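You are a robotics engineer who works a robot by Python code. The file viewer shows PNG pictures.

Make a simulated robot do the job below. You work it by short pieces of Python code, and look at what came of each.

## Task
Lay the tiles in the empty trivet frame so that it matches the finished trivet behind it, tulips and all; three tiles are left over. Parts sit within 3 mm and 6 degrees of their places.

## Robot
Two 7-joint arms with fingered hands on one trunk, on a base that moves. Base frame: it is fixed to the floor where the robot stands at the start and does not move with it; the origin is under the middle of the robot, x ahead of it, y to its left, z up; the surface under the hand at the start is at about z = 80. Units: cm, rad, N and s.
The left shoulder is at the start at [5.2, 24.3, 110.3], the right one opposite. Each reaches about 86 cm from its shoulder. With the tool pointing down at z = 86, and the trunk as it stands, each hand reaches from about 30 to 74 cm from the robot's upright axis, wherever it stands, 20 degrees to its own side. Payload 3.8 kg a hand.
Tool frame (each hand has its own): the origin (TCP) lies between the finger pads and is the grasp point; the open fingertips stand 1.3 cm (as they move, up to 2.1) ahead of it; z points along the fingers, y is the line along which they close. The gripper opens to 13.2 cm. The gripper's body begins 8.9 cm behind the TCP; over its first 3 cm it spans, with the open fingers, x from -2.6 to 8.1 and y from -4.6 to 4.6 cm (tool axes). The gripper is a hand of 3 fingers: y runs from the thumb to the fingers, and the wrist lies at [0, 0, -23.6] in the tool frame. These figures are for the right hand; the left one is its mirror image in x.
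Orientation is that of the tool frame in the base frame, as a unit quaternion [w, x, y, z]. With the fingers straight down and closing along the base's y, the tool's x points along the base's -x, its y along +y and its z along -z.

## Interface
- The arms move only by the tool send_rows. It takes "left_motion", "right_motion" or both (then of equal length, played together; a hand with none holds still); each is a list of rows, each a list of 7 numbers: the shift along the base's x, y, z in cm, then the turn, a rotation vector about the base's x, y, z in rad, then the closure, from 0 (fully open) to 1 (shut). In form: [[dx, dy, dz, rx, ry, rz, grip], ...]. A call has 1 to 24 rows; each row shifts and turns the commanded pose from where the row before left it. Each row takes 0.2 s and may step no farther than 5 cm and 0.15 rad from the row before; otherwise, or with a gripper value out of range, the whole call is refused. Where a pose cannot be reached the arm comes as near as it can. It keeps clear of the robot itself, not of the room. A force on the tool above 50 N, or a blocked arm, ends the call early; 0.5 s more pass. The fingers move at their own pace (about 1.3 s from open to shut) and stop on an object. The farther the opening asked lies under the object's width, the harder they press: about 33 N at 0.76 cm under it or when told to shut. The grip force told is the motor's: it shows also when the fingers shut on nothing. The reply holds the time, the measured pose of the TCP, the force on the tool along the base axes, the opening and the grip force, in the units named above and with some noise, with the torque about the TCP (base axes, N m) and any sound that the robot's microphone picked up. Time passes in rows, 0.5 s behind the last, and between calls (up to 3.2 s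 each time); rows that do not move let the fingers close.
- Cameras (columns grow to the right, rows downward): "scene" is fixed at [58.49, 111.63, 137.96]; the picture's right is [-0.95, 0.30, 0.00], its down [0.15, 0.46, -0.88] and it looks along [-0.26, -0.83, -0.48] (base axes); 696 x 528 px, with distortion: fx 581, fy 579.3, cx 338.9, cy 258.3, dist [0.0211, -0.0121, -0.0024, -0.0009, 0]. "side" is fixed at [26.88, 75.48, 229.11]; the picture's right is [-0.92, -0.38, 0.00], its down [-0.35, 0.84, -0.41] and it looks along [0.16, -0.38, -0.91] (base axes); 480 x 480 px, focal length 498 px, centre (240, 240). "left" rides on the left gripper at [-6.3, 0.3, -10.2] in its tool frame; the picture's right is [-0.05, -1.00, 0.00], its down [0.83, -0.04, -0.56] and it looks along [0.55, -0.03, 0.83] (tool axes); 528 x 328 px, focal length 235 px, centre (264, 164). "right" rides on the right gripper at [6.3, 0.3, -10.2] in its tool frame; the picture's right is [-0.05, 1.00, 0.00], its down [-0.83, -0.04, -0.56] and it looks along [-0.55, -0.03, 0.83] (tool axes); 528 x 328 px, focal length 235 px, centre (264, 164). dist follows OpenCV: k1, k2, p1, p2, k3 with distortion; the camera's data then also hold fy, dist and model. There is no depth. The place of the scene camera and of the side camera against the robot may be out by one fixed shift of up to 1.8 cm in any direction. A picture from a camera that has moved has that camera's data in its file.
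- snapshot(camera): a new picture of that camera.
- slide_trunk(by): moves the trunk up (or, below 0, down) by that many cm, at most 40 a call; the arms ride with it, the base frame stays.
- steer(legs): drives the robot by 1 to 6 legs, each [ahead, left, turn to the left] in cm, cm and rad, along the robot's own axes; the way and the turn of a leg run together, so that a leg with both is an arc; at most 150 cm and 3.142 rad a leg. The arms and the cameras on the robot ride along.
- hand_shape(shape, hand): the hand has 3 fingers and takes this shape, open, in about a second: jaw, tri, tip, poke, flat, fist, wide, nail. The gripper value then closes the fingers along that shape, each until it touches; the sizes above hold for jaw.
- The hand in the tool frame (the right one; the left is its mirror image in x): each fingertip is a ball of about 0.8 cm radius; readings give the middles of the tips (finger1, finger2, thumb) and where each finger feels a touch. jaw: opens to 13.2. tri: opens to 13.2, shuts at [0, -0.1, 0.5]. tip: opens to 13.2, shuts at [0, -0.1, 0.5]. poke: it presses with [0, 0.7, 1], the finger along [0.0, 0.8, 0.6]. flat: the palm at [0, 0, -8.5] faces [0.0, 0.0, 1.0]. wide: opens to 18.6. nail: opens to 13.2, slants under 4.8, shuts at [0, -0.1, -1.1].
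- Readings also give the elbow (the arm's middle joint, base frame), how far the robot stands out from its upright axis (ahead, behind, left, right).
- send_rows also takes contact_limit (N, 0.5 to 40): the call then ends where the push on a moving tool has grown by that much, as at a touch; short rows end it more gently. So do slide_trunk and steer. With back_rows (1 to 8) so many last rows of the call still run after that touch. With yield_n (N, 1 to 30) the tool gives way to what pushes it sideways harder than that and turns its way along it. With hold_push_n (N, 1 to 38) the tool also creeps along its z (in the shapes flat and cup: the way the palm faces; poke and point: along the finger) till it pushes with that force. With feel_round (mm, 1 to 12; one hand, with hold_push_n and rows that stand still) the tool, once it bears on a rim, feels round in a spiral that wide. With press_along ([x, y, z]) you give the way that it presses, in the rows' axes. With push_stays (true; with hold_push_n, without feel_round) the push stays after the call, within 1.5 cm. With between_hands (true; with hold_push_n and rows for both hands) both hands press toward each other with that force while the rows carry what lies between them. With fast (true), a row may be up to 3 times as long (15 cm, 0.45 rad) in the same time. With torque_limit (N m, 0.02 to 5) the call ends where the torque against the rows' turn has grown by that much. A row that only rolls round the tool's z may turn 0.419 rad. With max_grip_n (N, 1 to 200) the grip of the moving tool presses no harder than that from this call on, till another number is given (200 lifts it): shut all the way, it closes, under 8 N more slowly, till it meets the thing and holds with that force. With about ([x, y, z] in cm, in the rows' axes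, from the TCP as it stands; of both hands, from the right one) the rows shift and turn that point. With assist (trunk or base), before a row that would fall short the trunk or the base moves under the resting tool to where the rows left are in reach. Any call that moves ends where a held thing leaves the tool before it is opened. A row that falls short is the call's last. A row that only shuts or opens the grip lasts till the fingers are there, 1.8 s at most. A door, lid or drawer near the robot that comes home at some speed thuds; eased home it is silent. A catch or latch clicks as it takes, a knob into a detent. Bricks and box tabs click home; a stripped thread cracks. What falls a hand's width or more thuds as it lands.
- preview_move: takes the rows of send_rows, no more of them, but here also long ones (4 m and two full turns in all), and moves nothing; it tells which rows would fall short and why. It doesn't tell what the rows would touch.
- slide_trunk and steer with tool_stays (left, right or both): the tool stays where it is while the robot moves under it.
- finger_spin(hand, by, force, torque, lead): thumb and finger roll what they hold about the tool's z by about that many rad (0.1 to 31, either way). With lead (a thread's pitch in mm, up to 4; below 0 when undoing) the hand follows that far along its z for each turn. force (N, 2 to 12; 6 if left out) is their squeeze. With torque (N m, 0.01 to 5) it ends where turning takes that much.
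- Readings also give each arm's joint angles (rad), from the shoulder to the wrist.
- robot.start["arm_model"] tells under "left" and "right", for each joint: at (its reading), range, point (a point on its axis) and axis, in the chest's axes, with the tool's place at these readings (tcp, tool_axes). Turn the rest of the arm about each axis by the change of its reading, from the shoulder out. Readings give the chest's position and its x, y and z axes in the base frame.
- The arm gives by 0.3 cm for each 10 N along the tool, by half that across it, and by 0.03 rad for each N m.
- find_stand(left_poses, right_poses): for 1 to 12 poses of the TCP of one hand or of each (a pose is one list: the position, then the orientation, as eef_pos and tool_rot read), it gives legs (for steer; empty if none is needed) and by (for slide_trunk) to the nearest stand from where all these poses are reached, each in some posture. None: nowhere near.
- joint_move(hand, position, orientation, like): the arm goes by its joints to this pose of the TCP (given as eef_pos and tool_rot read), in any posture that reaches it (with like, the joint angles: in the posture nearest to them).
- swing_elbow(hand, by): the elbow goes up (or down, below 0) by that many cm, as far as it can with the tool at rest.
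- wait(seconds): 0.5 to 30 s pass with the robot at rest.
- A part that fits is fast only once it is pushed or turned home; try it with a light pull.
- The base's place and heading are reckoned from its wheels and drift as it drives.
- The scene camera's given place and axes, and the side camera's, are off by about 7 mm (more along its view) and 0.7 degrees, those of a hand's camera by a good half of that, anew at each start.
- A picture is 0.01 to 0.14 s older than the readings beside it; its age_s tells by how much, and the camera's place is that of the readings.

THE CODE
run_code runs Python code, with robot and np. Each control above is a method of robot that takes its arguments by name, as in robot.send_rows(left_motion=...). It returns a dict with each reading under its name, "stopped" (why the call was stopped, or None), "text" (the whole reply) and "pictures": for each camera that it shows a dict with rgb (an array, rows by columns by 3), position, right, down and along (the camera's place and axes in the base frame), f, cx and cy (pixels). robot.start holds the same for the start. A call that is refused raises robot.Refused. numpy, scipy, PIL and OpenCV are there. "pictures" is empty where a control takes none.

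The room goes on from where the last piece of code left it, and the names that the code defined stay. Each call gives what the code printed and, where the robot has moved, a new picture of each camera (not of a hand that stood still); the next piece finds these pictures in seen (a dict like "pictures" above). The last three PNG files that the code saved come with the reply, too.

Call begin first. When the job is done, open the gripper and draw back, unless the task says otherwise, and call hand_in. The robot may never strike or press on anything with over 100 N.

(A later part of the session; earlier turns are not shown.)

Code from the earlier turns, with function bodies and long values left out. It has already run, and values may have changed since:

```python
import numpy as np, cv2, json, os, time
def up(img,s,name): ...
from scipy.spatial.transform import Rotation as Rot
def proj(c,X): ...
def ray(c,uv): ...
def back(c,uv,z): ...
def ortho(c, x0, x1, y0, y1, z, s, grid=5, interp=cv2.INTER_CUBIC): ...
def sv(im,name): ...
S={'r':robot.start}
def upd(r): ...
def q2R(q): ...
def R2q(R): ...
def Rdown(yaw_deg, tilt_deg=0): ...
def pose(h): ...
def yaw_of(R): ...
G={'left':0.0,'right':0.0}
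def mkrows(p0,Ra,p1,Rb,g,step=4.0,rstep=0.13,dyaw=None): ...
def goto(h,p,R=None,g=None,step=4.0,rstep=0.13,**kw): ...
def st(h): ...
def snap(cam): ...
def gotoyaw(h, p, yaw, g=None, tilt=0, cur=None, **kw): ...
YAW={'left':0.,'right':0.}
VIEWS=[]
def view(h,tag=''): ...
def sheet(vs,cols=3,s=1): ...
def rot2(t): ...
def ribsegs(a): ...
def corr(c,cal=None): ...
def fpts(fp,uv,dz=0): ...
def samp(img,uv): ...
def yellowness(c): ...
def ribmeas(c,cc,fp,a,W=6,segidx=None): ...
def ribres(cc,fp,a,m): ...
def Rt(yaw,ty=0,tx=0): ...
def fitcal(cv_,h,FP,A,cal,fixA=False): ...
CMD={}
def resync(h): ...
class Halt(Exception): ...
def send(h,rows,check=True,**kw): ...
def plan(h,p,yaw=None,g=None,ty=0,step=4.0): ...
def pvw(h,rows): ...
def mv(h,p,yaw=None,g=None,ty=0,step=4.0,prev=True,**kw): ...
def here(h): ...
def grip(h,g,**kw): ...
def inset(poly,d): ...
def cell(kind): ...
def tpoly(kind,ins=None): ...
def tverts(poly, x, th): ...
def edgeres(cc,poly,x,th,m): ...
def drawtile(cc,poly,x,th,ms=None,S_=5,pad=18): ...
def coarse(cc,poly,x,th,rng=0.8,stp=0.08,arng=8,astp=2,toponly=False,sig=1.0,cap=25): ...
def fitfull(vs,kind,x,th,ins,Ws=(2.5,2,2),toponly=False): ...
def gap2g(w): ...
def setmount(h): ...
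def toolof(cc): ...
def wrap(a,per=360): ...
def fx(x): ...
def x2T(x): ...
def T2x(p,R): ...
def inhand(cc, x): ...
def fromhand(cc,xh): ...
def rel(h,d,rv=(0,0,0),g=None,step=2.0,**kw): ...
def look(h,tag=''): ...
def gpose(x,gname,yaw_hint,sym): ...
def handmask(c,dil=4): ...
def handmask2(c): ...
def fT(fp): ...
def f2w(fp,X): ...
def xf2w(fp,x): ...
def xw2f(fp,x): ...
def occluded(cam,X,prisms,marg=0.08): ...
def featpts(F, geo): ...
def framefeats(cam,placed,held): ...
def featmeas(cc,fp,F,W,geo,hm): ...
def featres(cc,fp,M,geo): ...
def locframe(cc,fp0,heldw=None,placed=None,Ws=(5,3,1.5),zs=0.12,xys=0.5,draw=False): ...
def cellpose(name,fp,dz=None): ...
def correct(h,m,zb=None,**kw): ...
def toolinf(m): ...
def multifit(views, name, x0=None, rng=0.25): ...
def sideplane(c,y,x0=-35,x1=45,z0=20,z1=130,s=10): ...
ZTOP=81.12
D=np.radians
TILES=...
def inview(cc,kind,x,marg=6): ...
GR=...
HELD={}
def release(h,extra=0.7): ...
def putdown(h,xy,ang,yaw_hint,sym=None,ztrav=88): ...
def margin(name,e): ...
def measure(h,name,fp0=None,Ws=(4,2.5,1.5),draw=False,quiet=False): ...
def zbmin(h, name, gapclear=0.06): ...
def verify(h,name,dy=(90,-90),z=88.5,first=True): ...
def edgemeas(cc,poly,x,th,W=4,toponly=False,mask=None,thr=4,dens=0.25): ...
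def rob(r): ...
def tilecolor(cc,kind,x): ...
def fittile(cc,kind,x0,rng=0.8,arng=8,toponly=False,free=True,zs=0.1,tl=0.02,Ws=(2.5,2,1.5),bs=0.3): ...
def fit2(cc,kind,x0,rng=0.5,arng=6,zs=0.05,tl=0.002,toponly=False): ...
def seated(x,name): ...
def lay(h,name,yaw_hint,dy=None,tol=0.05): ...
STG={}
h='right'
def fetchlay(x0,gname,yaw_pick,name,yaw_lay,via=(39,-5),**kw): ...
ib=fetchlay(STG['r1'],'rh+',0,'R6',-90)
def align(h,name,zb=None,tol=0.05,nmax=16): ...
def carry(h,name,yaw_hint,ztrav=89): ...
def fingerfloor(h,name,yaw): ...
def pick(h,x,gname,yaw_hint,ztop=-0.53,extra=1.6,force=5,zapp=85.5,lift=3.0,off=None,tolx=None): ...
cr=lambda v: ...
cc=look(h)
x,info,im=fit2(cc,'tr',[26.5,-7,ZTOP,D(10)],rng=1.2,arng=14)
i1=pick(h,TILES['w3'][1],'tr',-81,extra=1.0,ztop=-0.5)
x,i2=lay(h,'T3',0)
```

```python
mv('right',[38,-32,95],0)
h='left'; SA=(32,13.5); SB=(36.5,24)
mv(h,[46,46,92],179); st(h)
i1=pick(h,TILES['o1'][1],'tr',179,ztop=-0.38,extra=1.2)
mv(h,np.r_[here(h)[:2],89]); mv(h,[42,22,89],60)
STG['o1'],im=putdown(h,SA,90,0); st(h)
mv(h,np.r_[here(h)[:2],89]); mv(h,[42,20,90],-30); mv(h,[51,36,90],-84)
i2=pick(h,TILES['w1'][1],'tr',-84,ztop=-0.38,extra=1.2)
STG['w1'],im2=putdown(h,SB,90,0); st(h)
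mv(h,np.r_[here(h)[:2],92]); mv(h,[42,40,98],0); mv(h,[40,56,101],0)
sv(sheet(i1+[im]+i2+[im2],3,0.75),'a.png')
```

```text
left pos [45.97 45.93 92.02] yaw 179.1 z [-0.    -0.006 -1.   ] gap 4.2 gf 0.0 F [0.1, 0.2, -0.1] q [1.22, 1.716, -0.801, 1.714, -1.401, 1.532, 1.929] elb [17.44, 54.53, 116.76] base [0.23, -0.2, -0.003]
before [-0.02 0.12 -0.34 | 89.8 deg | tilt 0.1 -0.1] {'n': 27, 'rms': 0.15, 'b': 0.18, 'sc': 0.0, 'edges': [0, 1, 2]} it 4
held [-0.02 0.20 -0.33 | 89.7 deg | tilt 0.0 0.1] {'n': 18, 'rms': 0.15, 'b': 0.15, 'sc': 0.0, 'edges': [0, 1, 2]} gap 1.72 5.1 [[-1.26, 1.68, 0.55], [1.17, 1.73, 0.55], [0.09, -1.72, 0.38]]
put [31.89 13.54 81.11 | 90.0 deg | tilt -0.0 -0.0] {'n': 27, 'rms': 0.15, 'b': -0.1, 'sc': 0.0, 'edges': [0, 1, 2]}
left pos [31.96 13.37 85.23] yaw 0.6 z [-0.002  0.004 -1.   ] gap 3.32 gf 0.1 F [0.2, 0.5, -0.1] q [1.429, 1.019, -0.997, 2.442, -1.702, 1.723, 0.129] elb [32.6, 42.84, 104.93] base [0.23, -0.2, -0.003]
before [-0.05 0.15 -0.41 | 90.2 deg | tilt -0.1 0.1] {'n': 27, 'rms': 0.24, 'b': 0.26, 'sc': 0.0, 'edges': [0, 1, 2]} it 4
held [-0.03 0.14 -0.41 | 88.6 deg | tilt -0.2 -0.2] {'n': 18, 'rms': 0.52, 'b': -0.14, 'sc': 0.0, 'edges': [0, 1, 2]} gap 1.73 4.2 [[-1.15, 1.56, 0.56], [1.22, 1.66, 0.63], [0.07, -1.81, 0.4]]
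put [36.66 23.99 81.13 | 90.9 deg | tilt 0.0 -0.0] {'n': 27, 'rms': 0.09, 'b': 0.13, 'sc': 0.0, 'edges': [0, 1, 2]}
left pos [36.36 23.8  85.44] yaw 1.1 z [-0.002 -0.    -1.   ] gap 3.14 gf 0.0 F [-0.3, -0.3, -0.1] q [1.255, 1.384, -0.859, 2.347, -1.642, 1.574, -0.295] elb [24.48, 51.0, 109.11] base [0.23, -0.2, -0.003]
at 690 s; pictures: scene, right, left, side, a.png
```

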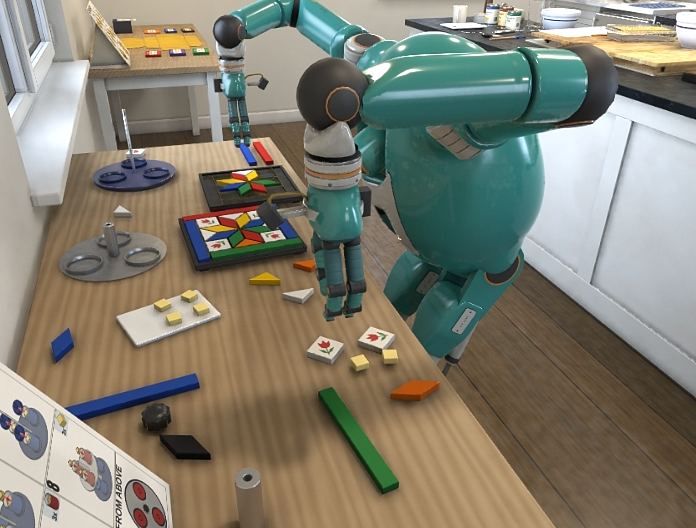

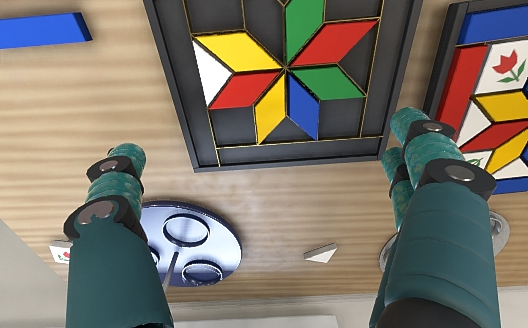

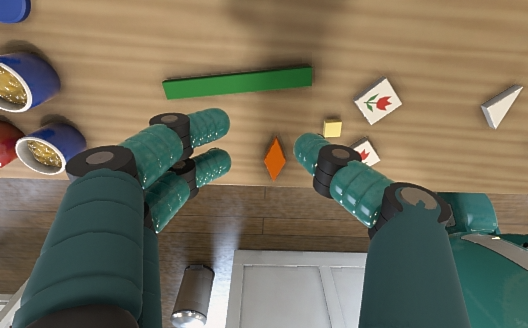

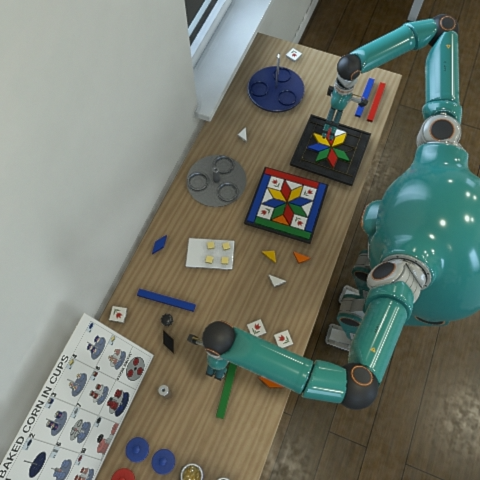

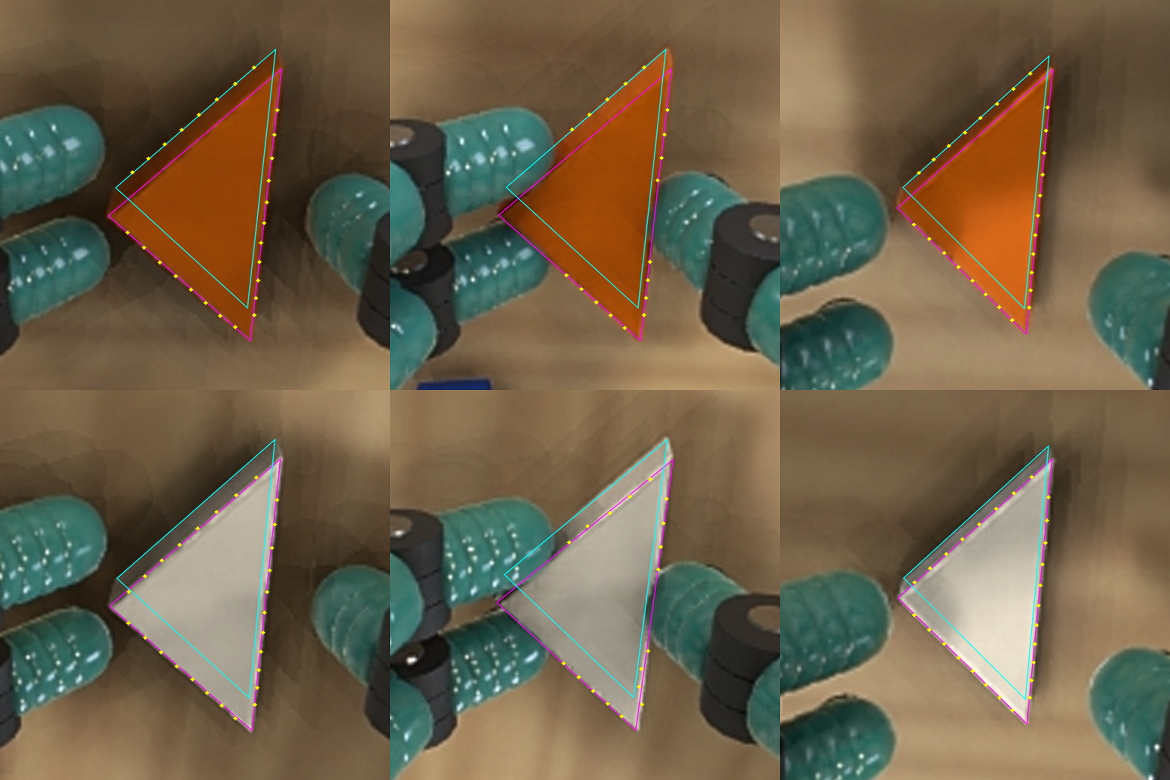

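```python
h='right'; GR['tr']=('tr',90,(0,-0.18),2.0)
ia=fetchlay(STG['o1'],'tr',0,'T1',-179,extra=1.2,ztop=-0.52)
ib=fetchlay(STG['w1'],'tr',0,'T0',90,extra=1.2,ztop=-0.52)
sv(sheet(ia+ib,3,0.75),'a.png')
```

```text
before [0.07 0.21 -0.59 | 89.9 deg | tilt -0.1 0.1] {'n': 27, 'rms': 0.19, 'b': -0.11, 'sc': 0.0, 'edges': [0, 1, 2]} it 4
held [0.09 0.16 -0.58 | 89.6 deg | tilt -0.2 -0.2] {'n': 21, 'rms': 0.19, 'b': 0.16, 'sc': 0.0, 'edges': [0, 1, 2]} gap 1.69 4.8 [[1.24, 1.6, 0.49], [-1.28, 1.58, 0.58], [0.02, -1.7, 0.4]]
Traceback (most recent call last):
  File "code53", line 3, in <module>
    ia=fetchlay(STG['o1'],'tr',0,'T1',-179,extra=1.2,ztop=-0.52)
  File "code43", line 8, in fetchlay
    if via is not None: mv(h,[*via,90],(YAW[h]+yaw_lay)/2)
                        ~~^^^^^^^^^^^^^^^^^^^^^^^^^^^^^^^^
  File "code12", line 46, in mv
    return send(h,rows,**kw)
  File "code12", line 18, in send
    if check: raise Halt(str(r['stopped'])+str(bad))
              ^^^^^^^^^^^^^^^^^^^^^^^^^^^^^^^^^^^^^^
Halt: stopped in row 6 (right hand): the held thing left the tool; the commanded pose is now the measured one[]
at 709 s; pictures: scene, right, side
```

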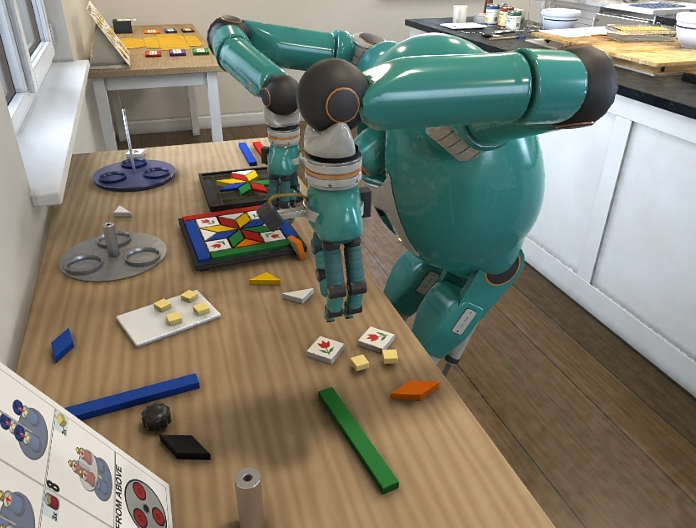

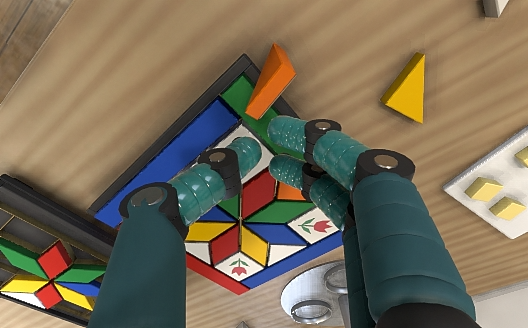

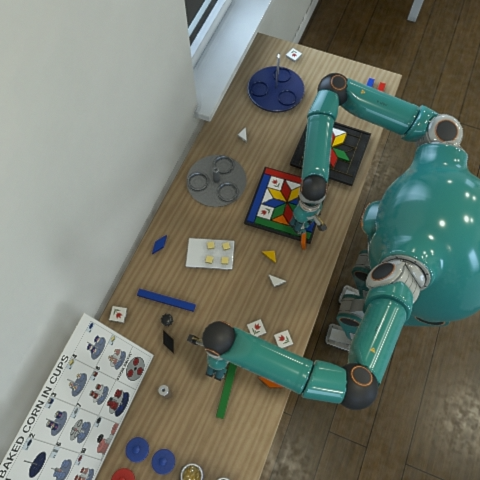

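```python
HELD.pop(h,None); st(h)
grip(h,0.0); n0=len(VIEWS)
for p,yaw in [([33,9,90],-90),([36,9,89],0),([33,8,89],90),([33,8,89],-170)]:
    try: mv(h,p,yaw); view(h,'rec'); st(h)
    except Halt as e: print(e)
ims=[]
for v in VIEWS[n0:]:
    u=proj(corr(v),[32.5,7,81.5]).astype(int); u=np.clip(u,[90,70],[528-90,328-70]); ims.append(cv2.resize(v['rgb'][u[1]-70:u[1]+70,u[0]-90:u[0]+90],None,fx=4,fy=4,interpolation=cv2.INTER_CUBIC)); print(u-[90,70])
sv(sheet(ims,2),'a.png')
sc=snap('scene'); up(sc['rgb'][200:300,230:350],7,'b.png')
```

```text
right pos [34.45  6.53 89.3 ] yaw -33.5 z [ 0.002  0.001 -1.   ] gap 0.43 gf 0.0 F [-0.2, 0.0, 0.3] q [2.122, 0.531, -1.464, 1.936, 1.707, -1.374, 0.853] elb [39.42, -22.64, 118.42] base [0.23, -0.19, -0.003]
right pos [33.08  8.82 90.06] yaw -90.2 z [ 0.  0. -1.] gap 13.16 gf 0.1 F [0.6, -0.4, 0.2] q [2.208, 0.461, -1.501, 1.897, 1.768, -1.325, 1.874] elb [38.84, -20.16, 120.4] base [0.23, -0.2, -0.003]
right pos [36.18  8.91 88.91] yaw -0.2 z [-0.    -0.004 -1.   ] gap 13.16 gf 0.1 F [-0.2, 0.5, -0.3] q [2.093, 0.45, -1.443, 1.799, 1.691, -1.414, 0.216] elb [39.5, -20.35, 117.25] base [0.23, -0.2, -0.003]
right pos [33.    8.02 88.91] yaw 90.1 z [ 0.004 -0.004 -1.   ] gap 13.16 gf 0.1 F [0.5, 0.2, -0.6] q [2.063, 0.457, -1.389, 1.923, 1.653, -1.459, -1.239] elb [39.73, -20.96, 116.08] base [0.23, -0.2, -0.003]
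right pos [32.95  8.17 88.93] yaw -170.1 z [-0.     0.002 -1.   ] gap 13.16 gf 0.1 F [0.4, 0.2, -0.4] q [2.695, 0.365, -2.023, 1.916, 2.231, -0.775, 3.011] elb [31.53, -14.05, 132.8] base [0.23, -0.2, -0.003]
[169  52]
[143   0]
[181  21]
[188  42]
at 728 s; pictures: scene, right, side, a.png, b.png
```

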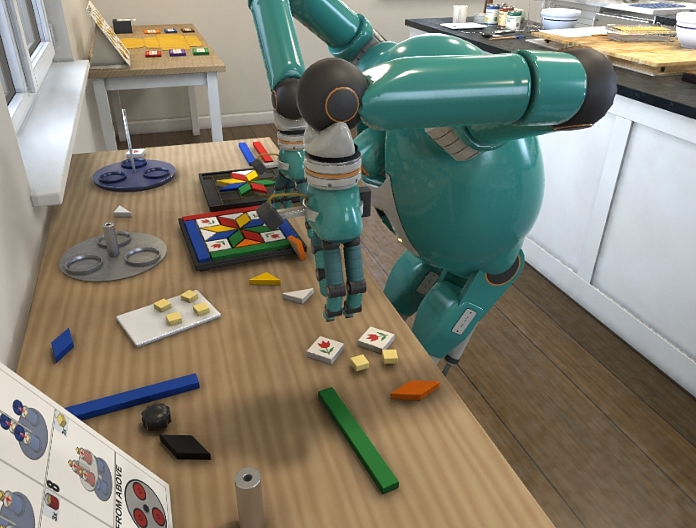

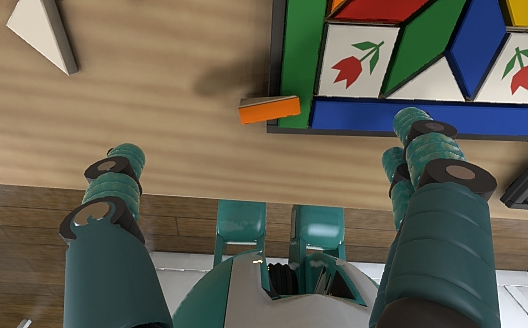

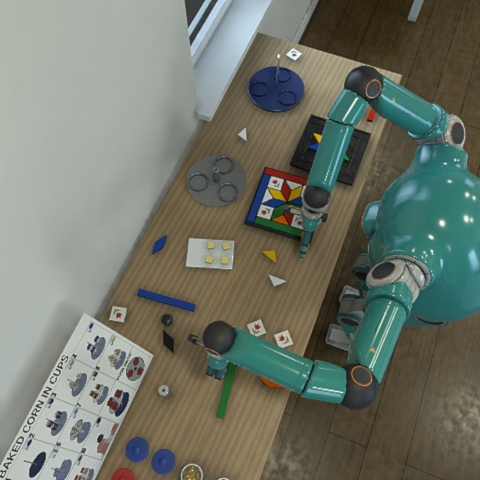

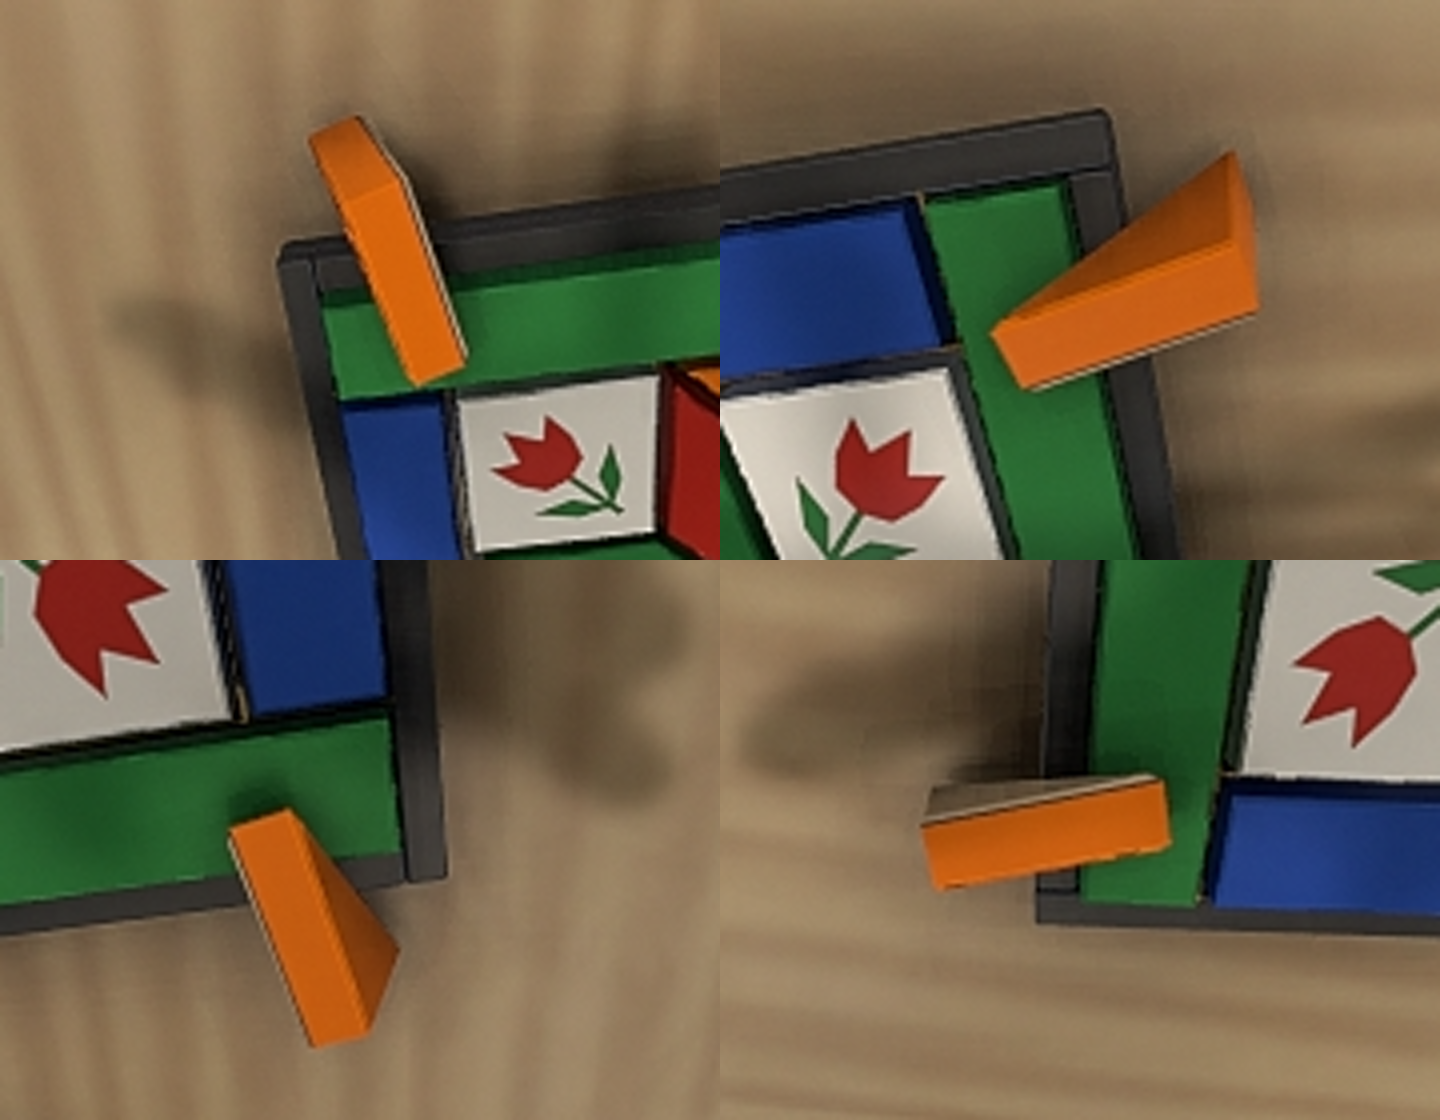

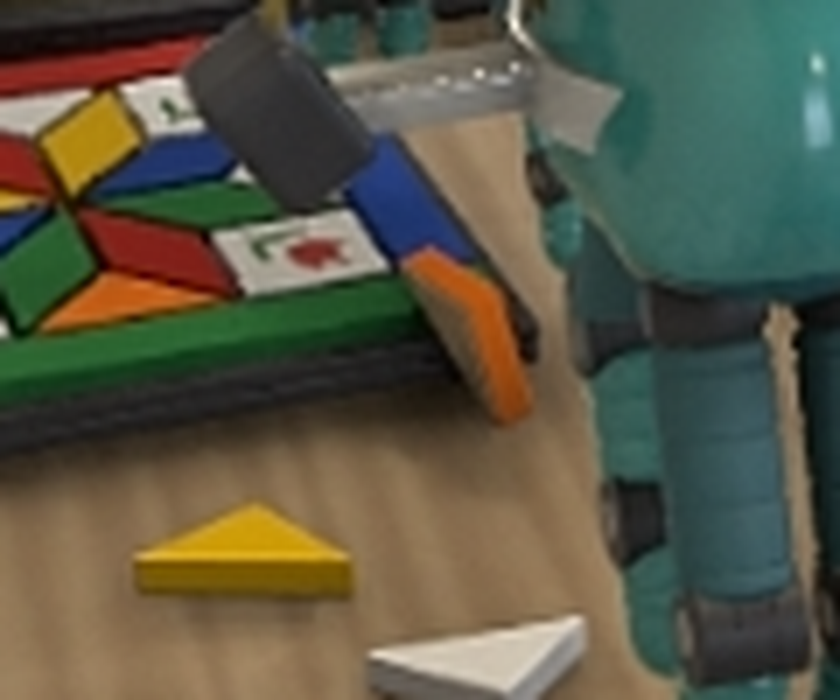

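```python
offs=[(169,52,0,0),(143,0,720,0),(181,21,0,560),(188,42,720,560)]
rv_=[corr(v) for v in VIEWS[n0:n0+4]]
def tri(obs):
    A_=np.zeros((3,3)); b=np.zeros(3); L=[]
    for i,(u,v) in obs.items():
        o=offs[i]; uv=np.array([o[0]+(u-o[2])/4,o[1]+(v-o[3])/4]); d=ray(rv_[i],uv); d/=np.linalg.norm(d); M=np.eye(3)-np.outer(d,d); A_+=M; b+=M@rv_[i]['position']; L.append((M,rv_[i]['position']))
    X=np.linalg.solve(A_,b); return X,max(np.linalg.norm(M@(X-p)) for M,p in L)
PT={'tipO':{0:(310,138),1:(1233,152),2:(400,952)},'tipB':{0:(358,116),3:(932,788)},'apO':{0:(346,203),1:(1230,240),2:(368,1030),3:(940,890)},'apB':{0:(402,172),1:(1257,315),2:(312,1047),3:(921,820)},
    'acO':{0:(420,387),1:(992,332),2:(290,808),3:(1171,845)},'acB':{0:(466,360),1:(1027,391),2:(230,828),3:(1162,775)}}
Q={}
for k,o in PT.items(): Q[k],e=tri(o); print(k,np.round(Q[k],2),round(e,2))
nO=np.cross(Q['apO']-Q['tipO'],Q['acO']-Q['tipO']); nO/=np.linalg.norm(nO); print(nO,np.linalg.norm(Q['apO']-Q['apB']),np.linalg.norm(Q['apO']-Q['tipO']),np.linalg.norm(Q['apO']-Q['acO']))
mv(h,[34,8,91],-90); st(h)
```

```text
tipO [31.65  9.81 80.2 ] 0.11
tipB [32.65 10.14 79.75] 0.04
apO [32.45  9.66 84.1 ] 0.15
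apB [33.56 10.07 83.87] 0.12
acO [33.61  5.67 83.87] 0.1
acB [34.67  6.02 83.52] 0.1
[ 0.94130118  0.28490068 -0.18106269] 1.2076133443651746 3.983249728123364 4.159244595701972
right pos [33.98  8.03 91.05] yaw -90.0 z [-0.003  0.003 -1.   ] gap 13.16 gf 0.0 F [-0.3, 0.4, -0.2] q [2.494, 0.478, -1.778, 1.894, 2.014, -1.049, 1.728] elb [35.53, -18.72, 128.51] base [0.23, -0.2, -0.003]
at 730 s; pictures: scene, right, side
```

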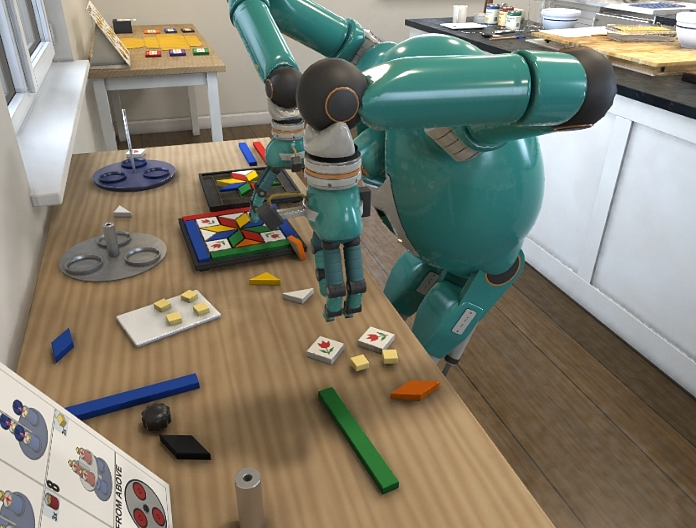

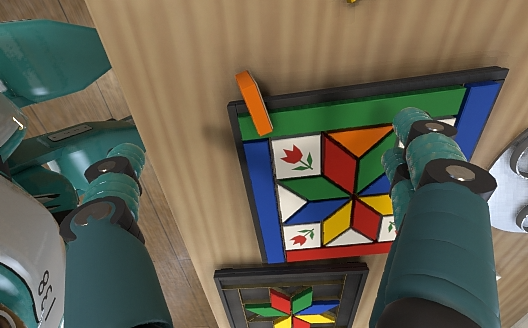

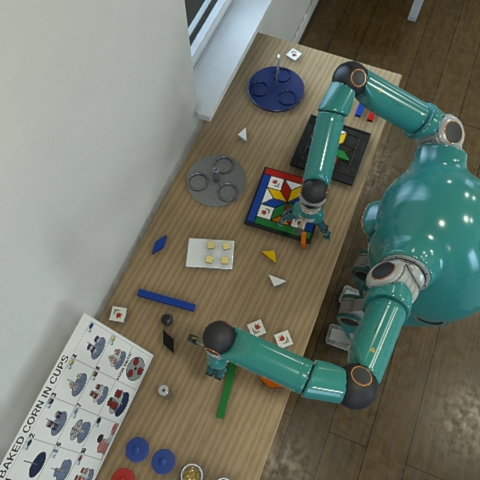

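```python
tip=(Q['tipO']+Q['tipB'])/2; ap=(Q['apO']+Q['apB'])/2; ac=(Q['acO']+Q['acB'])/2
n=np.cross(ap-tip,ac-tip); n/=np.linalg.norm(n); zt=(tip+ac)/2-ap; zt/=np.linalg.norm(zt); print(n,zt)
yt=-n; xt=np.cross(yt,zt); Rg=Rot.from_matrix(np.stack([xt,yt,zt],1)); Cg=ap+zt*(1.65-0.5)
def mvR(h,p,R,g=None,step=3.0,**kw):
    rows=mkrows(CMD[h][0],CMD[h][1],p,R,G[h] if g is None else g,step,0.1); t=pvw(h,rows)
    if 'every row is in reach' not in t: raise Halt(t)
    return send(h,rows,**kw)
mv(h,[35,10,92],105,g=gap2g(3.4))
mvR(h,Cg-zt*6+[0,0,2],Rg); mvR(h,Cg-zt*4.5,Rg); st(h)
def overlay(cc,pts,s=3):
    im=cv2.resize(cc['rgb'],None,fx=s,fy=s,interpolation=cv2.INTER_CUBIC)
    for X in pts: u=proj(cc,X); cv2.drawMarker(im,(int(u[0]*s),int(u[1]*s)),(0,255,255),cv2.MARKER_CROSS,10,1)
    return im
cc=look(h); sv(overlay(cc,list(Q.values())),'a.png')
```

```text
[ 0.94065864  0.27978174 -0.19205079] [ 0.0487582  -0.67148566 -0.73941169]
right pos [32.89 12.4  86.69] yaw 106.6 z [ 0.05  -0.67  -0.741] gap 3.58 gf 0.1 F [-0.6, 1.3, 1.2] q [2.328, -0.26, -1.785, 0.976, 2.026, -1.88, -1.92] elb [29.33, 0.44, 115.02] base [0.23, -0.2, -0.003]
at 739 s; pictures: scene, right, side, a.png
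```

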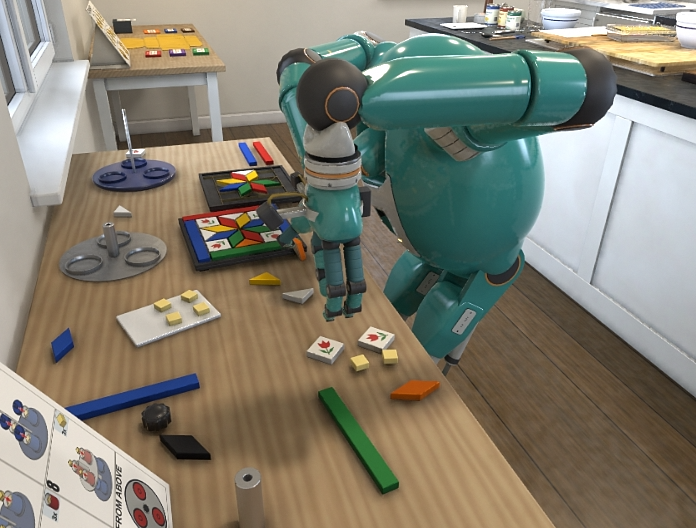

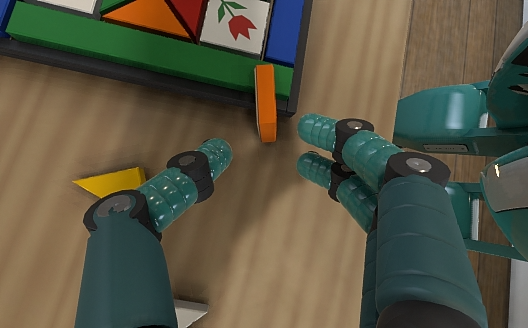

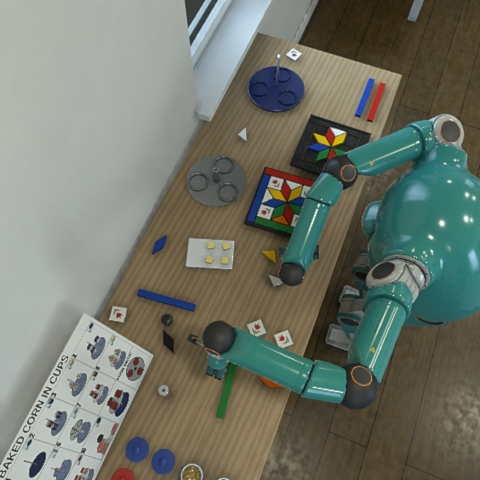

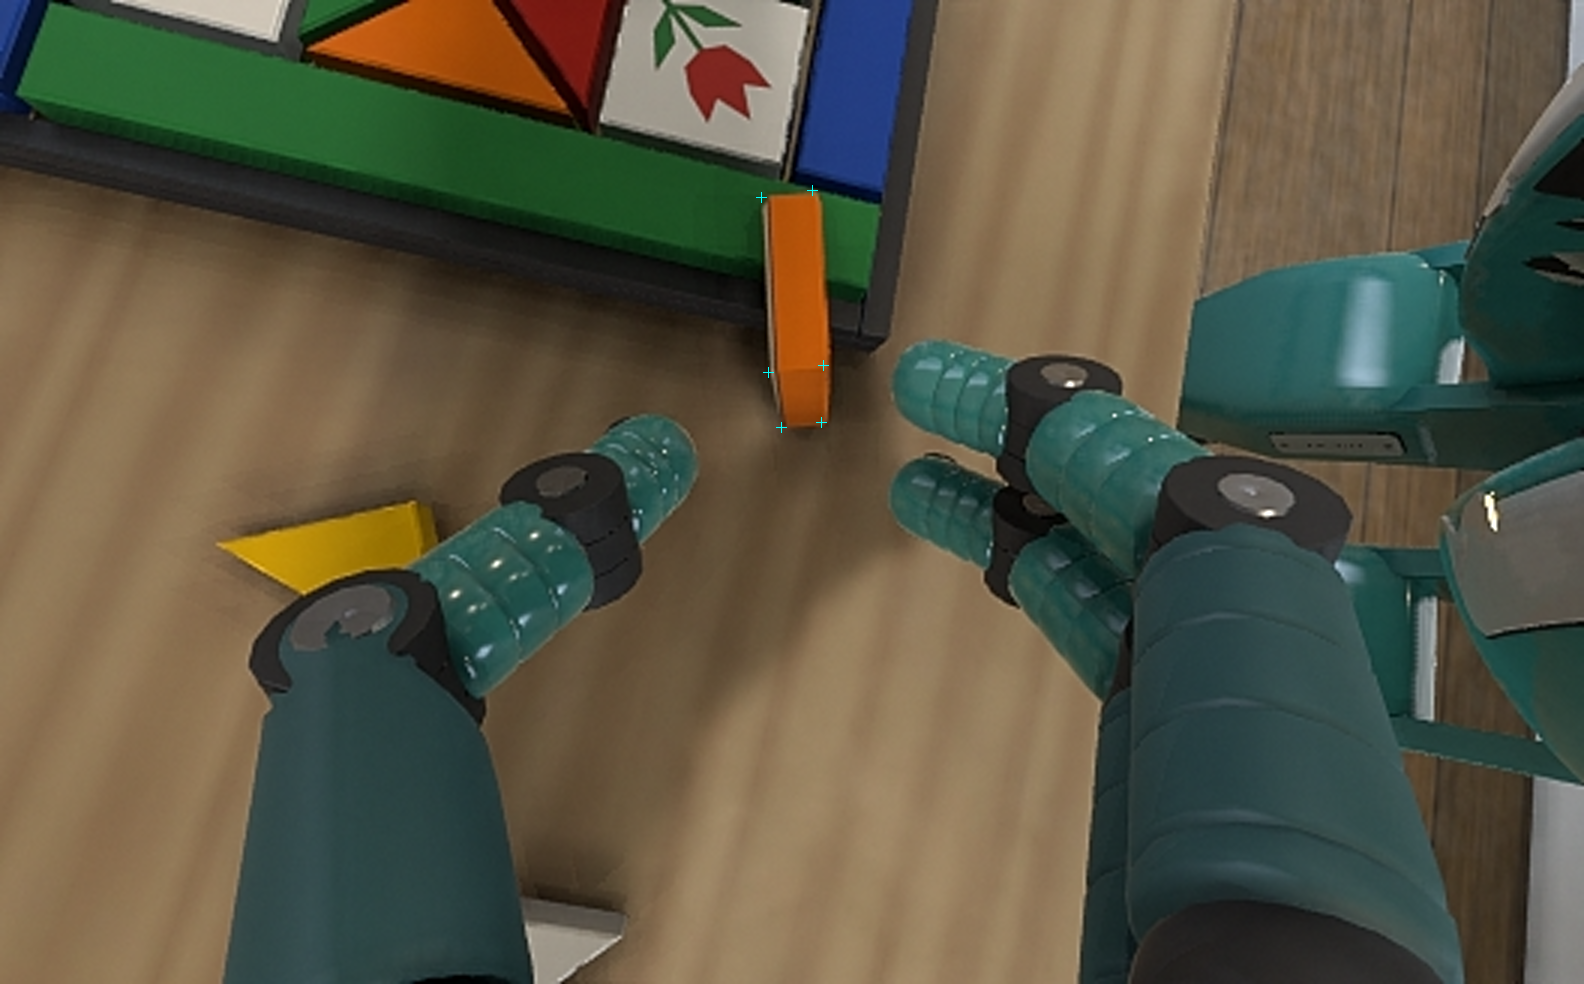

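```python
d=(Cg+yt*0.1)-here(h)
r=send(h,[list(map(float,[*(d/9),0,0,0,G[h]]))]*9,contact_limit=3); st(h)
c0=look(h)
grip(h,1.0,max_grip_n=6); r=send(h,[[0,0,0,0,0,0,1.0]]*3); print(r['right_finger_gap'],r['right_fingertips'],r.get('right_touch'),r.get('right_mean force'))
if not 0.7<r['right_finger_gap']<1.5: raise Halt('gap')
rel(h,-zt*2.0,step=0.4); rel(h,[-1,2,0.5],step=0.6); st(h); c1=look(h)
sv(sheet([c0,c1],2,1.5),'a.png')
```

```text
right pos [32.82  9.12 83.26] yaw 106.5 z [ 0.047 -0.67  -0.741] gap 3.58 gf 0.1 F [0.6, 0.7, 0.6] q [2.251, -0.19, -1.841, 1.141, 1.991, -1.782, -1.843] elb [31.12, -1.61, 114.69] base [0.23, -0.2, -0.003]
0.97 [[1.23, 1.18, 0.46], [-1.14, 1.15, 0.52], [0.01, -1.39, 0.49]] [[1.15, 0.52, 0.46], [-1.22, 0.6, 0.49], [0.0, -0.84, 0.39]] [-0.19, 0.11, 0.19]
right pos [31.86 12.36 85.04] yaw 106.5 z [ 0.047 -0.67  -0.741] gap 0.97 gf 5.5 F [0.1, -0.3, -0.6] q [2.313, -0.283, -1.808, 0.99, 2.037, -1.848, -1.892] elb [29.04, 1.14, 114.46] base [0.23, -0.2, -0.003]
at 747 s; pictures: scene, right, side, a.png
```

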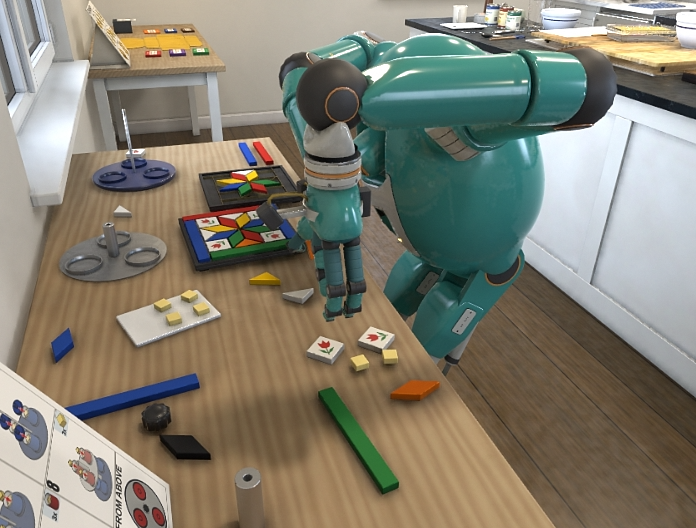

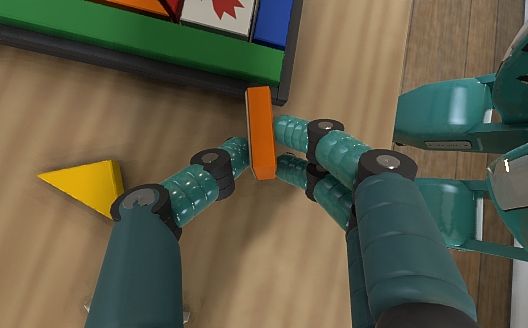

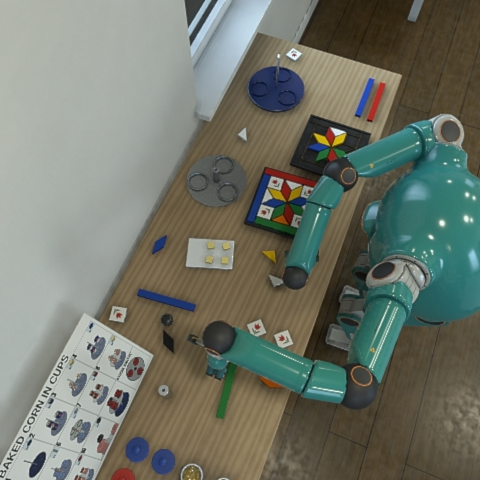

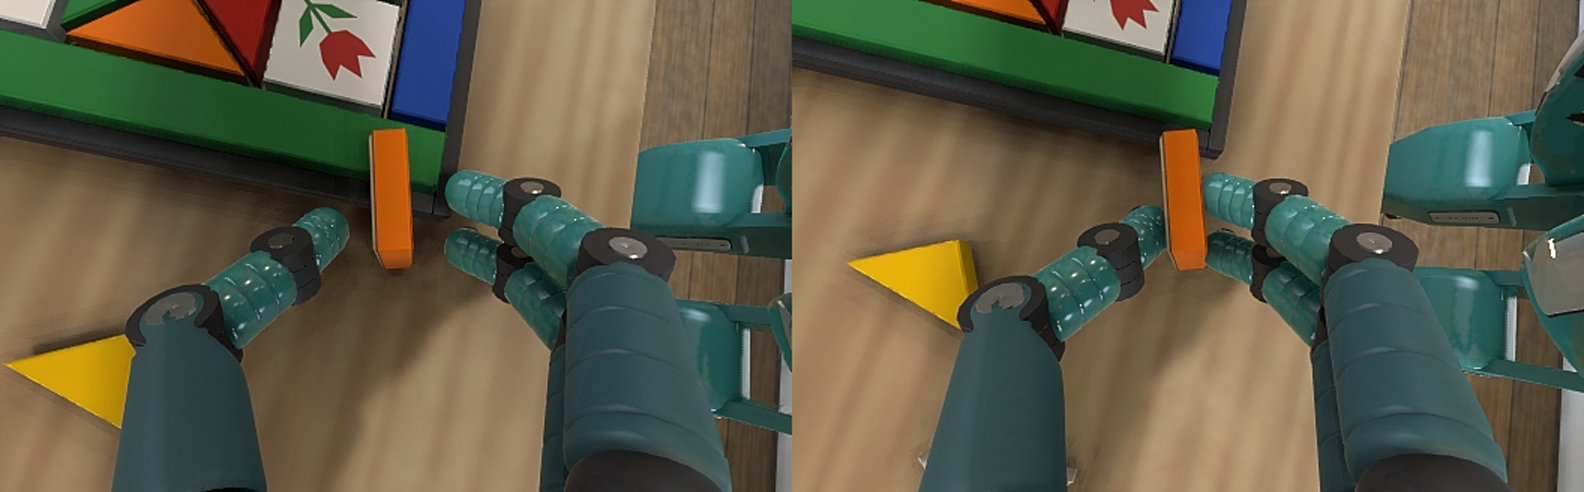

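```python
mvR(h,[30,14.5,85.5],Rt(90)); YAW[h]=90; mv(h,[28.5,15,82.9],90,step=1.5); c0=look(h)
r=send(h,[[0,0,-0.12,0,0,0,G[h]]]*13,check=False,contact_limit=2.5); print(r['stopped']); st(h)
grip(h,gap2g(2.2)); grip(h,gap2g(8.0)); c1=look(h); st(h)
sv(sheet([c0,c1],2,1.5),'a.png')
```

```text
stopped in row 13 (right hand): the force on the tool changed by as much as was asked; the commanded pose now lies on the row's line, as far along as the tool got
right pos [28.48 14.99 81.6 ] yaw 90.1 z [ 0. -0. -1.] gap 0.96 gf 6.4 F [0.5, -0.4, 0.4] q [2.293, 0.157, -1.737, 1.751, 1.765, -1.051, -1.162] elb [36.27, -10.14, 119.54] base [0.23, -0.2, -0.003]
right pos [28.48 14.99 81.6 ] yaw 90.1 z [ 0.001  0.001 -1.   ] gap 8.16 gf 0.2 F [-0.5, 0.4, 0.5] q [2.293, 0.157, -1.737, 1.751, 1.765, -1.051, -1.162] elb [36.27, -10.14, 119.54] base [0.23, -0.2, -0.003]
at 757 s; pictures: scene, right, side, a.png
```

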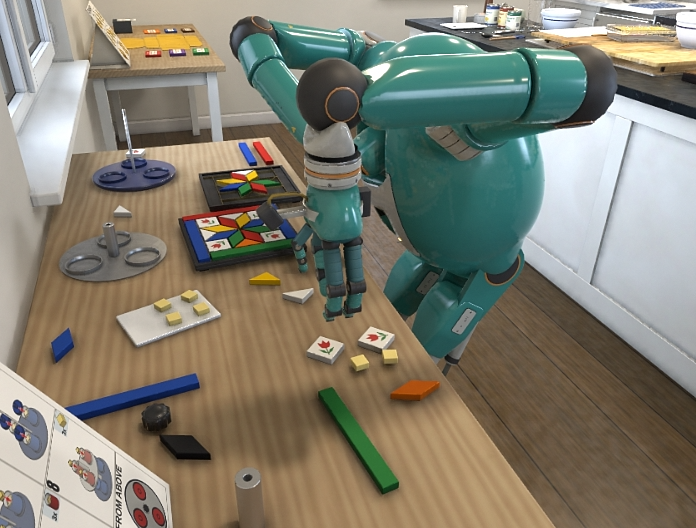

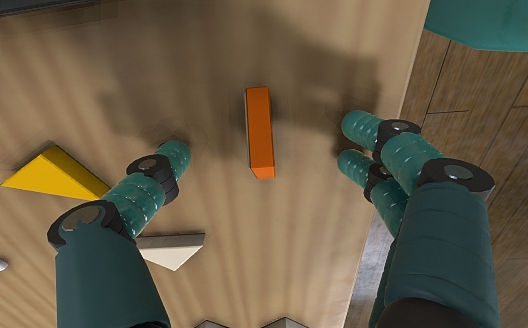

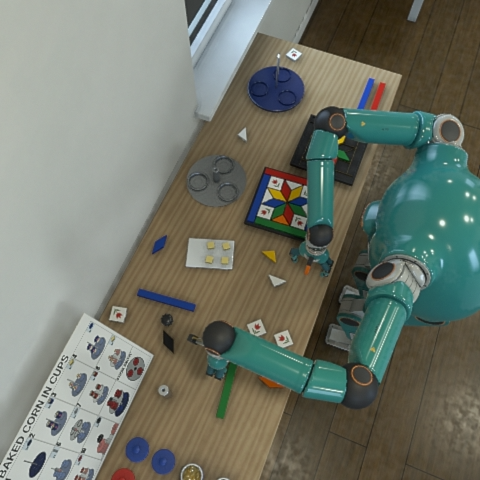

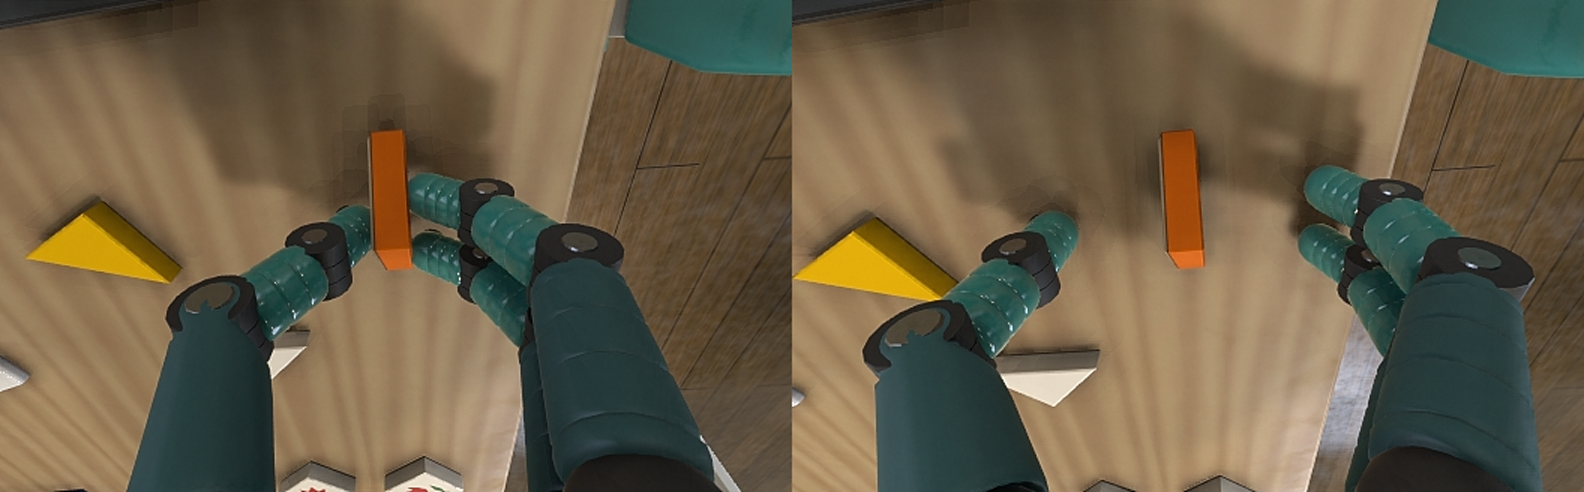

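```python
mv(h,[30.8,13.8,82.9],90,step=1.2); c0=look(h)
r=send(h,[[0.3,0,0,0,0,0,G[h]]]*10,check=False,contact_limit=4); print(r['stopped']); c1=look(h)
rel(h,[0,0,4]); mv(h,[31,15,88],0); cc=look(h)
x,info,im=fit2(cc,'tr',[30.6,15,ZTOP,0],rng=2,arng=20); print(fx(x),info)
sv(sheet([c0,c1,cc],3),'a.png'); sv(im,'b.png')
```

```text
None
[30.65 14.85 81.12 | 1.6 deg | tilt 0.0 -0.0] {'n': 27, 'rms': 0.1, 'b': -0.14, 'sc': 0.0, 'edges': [0, 1, 2]}
at 766 s; pictures: scene, right, side, a.png, b.png
```

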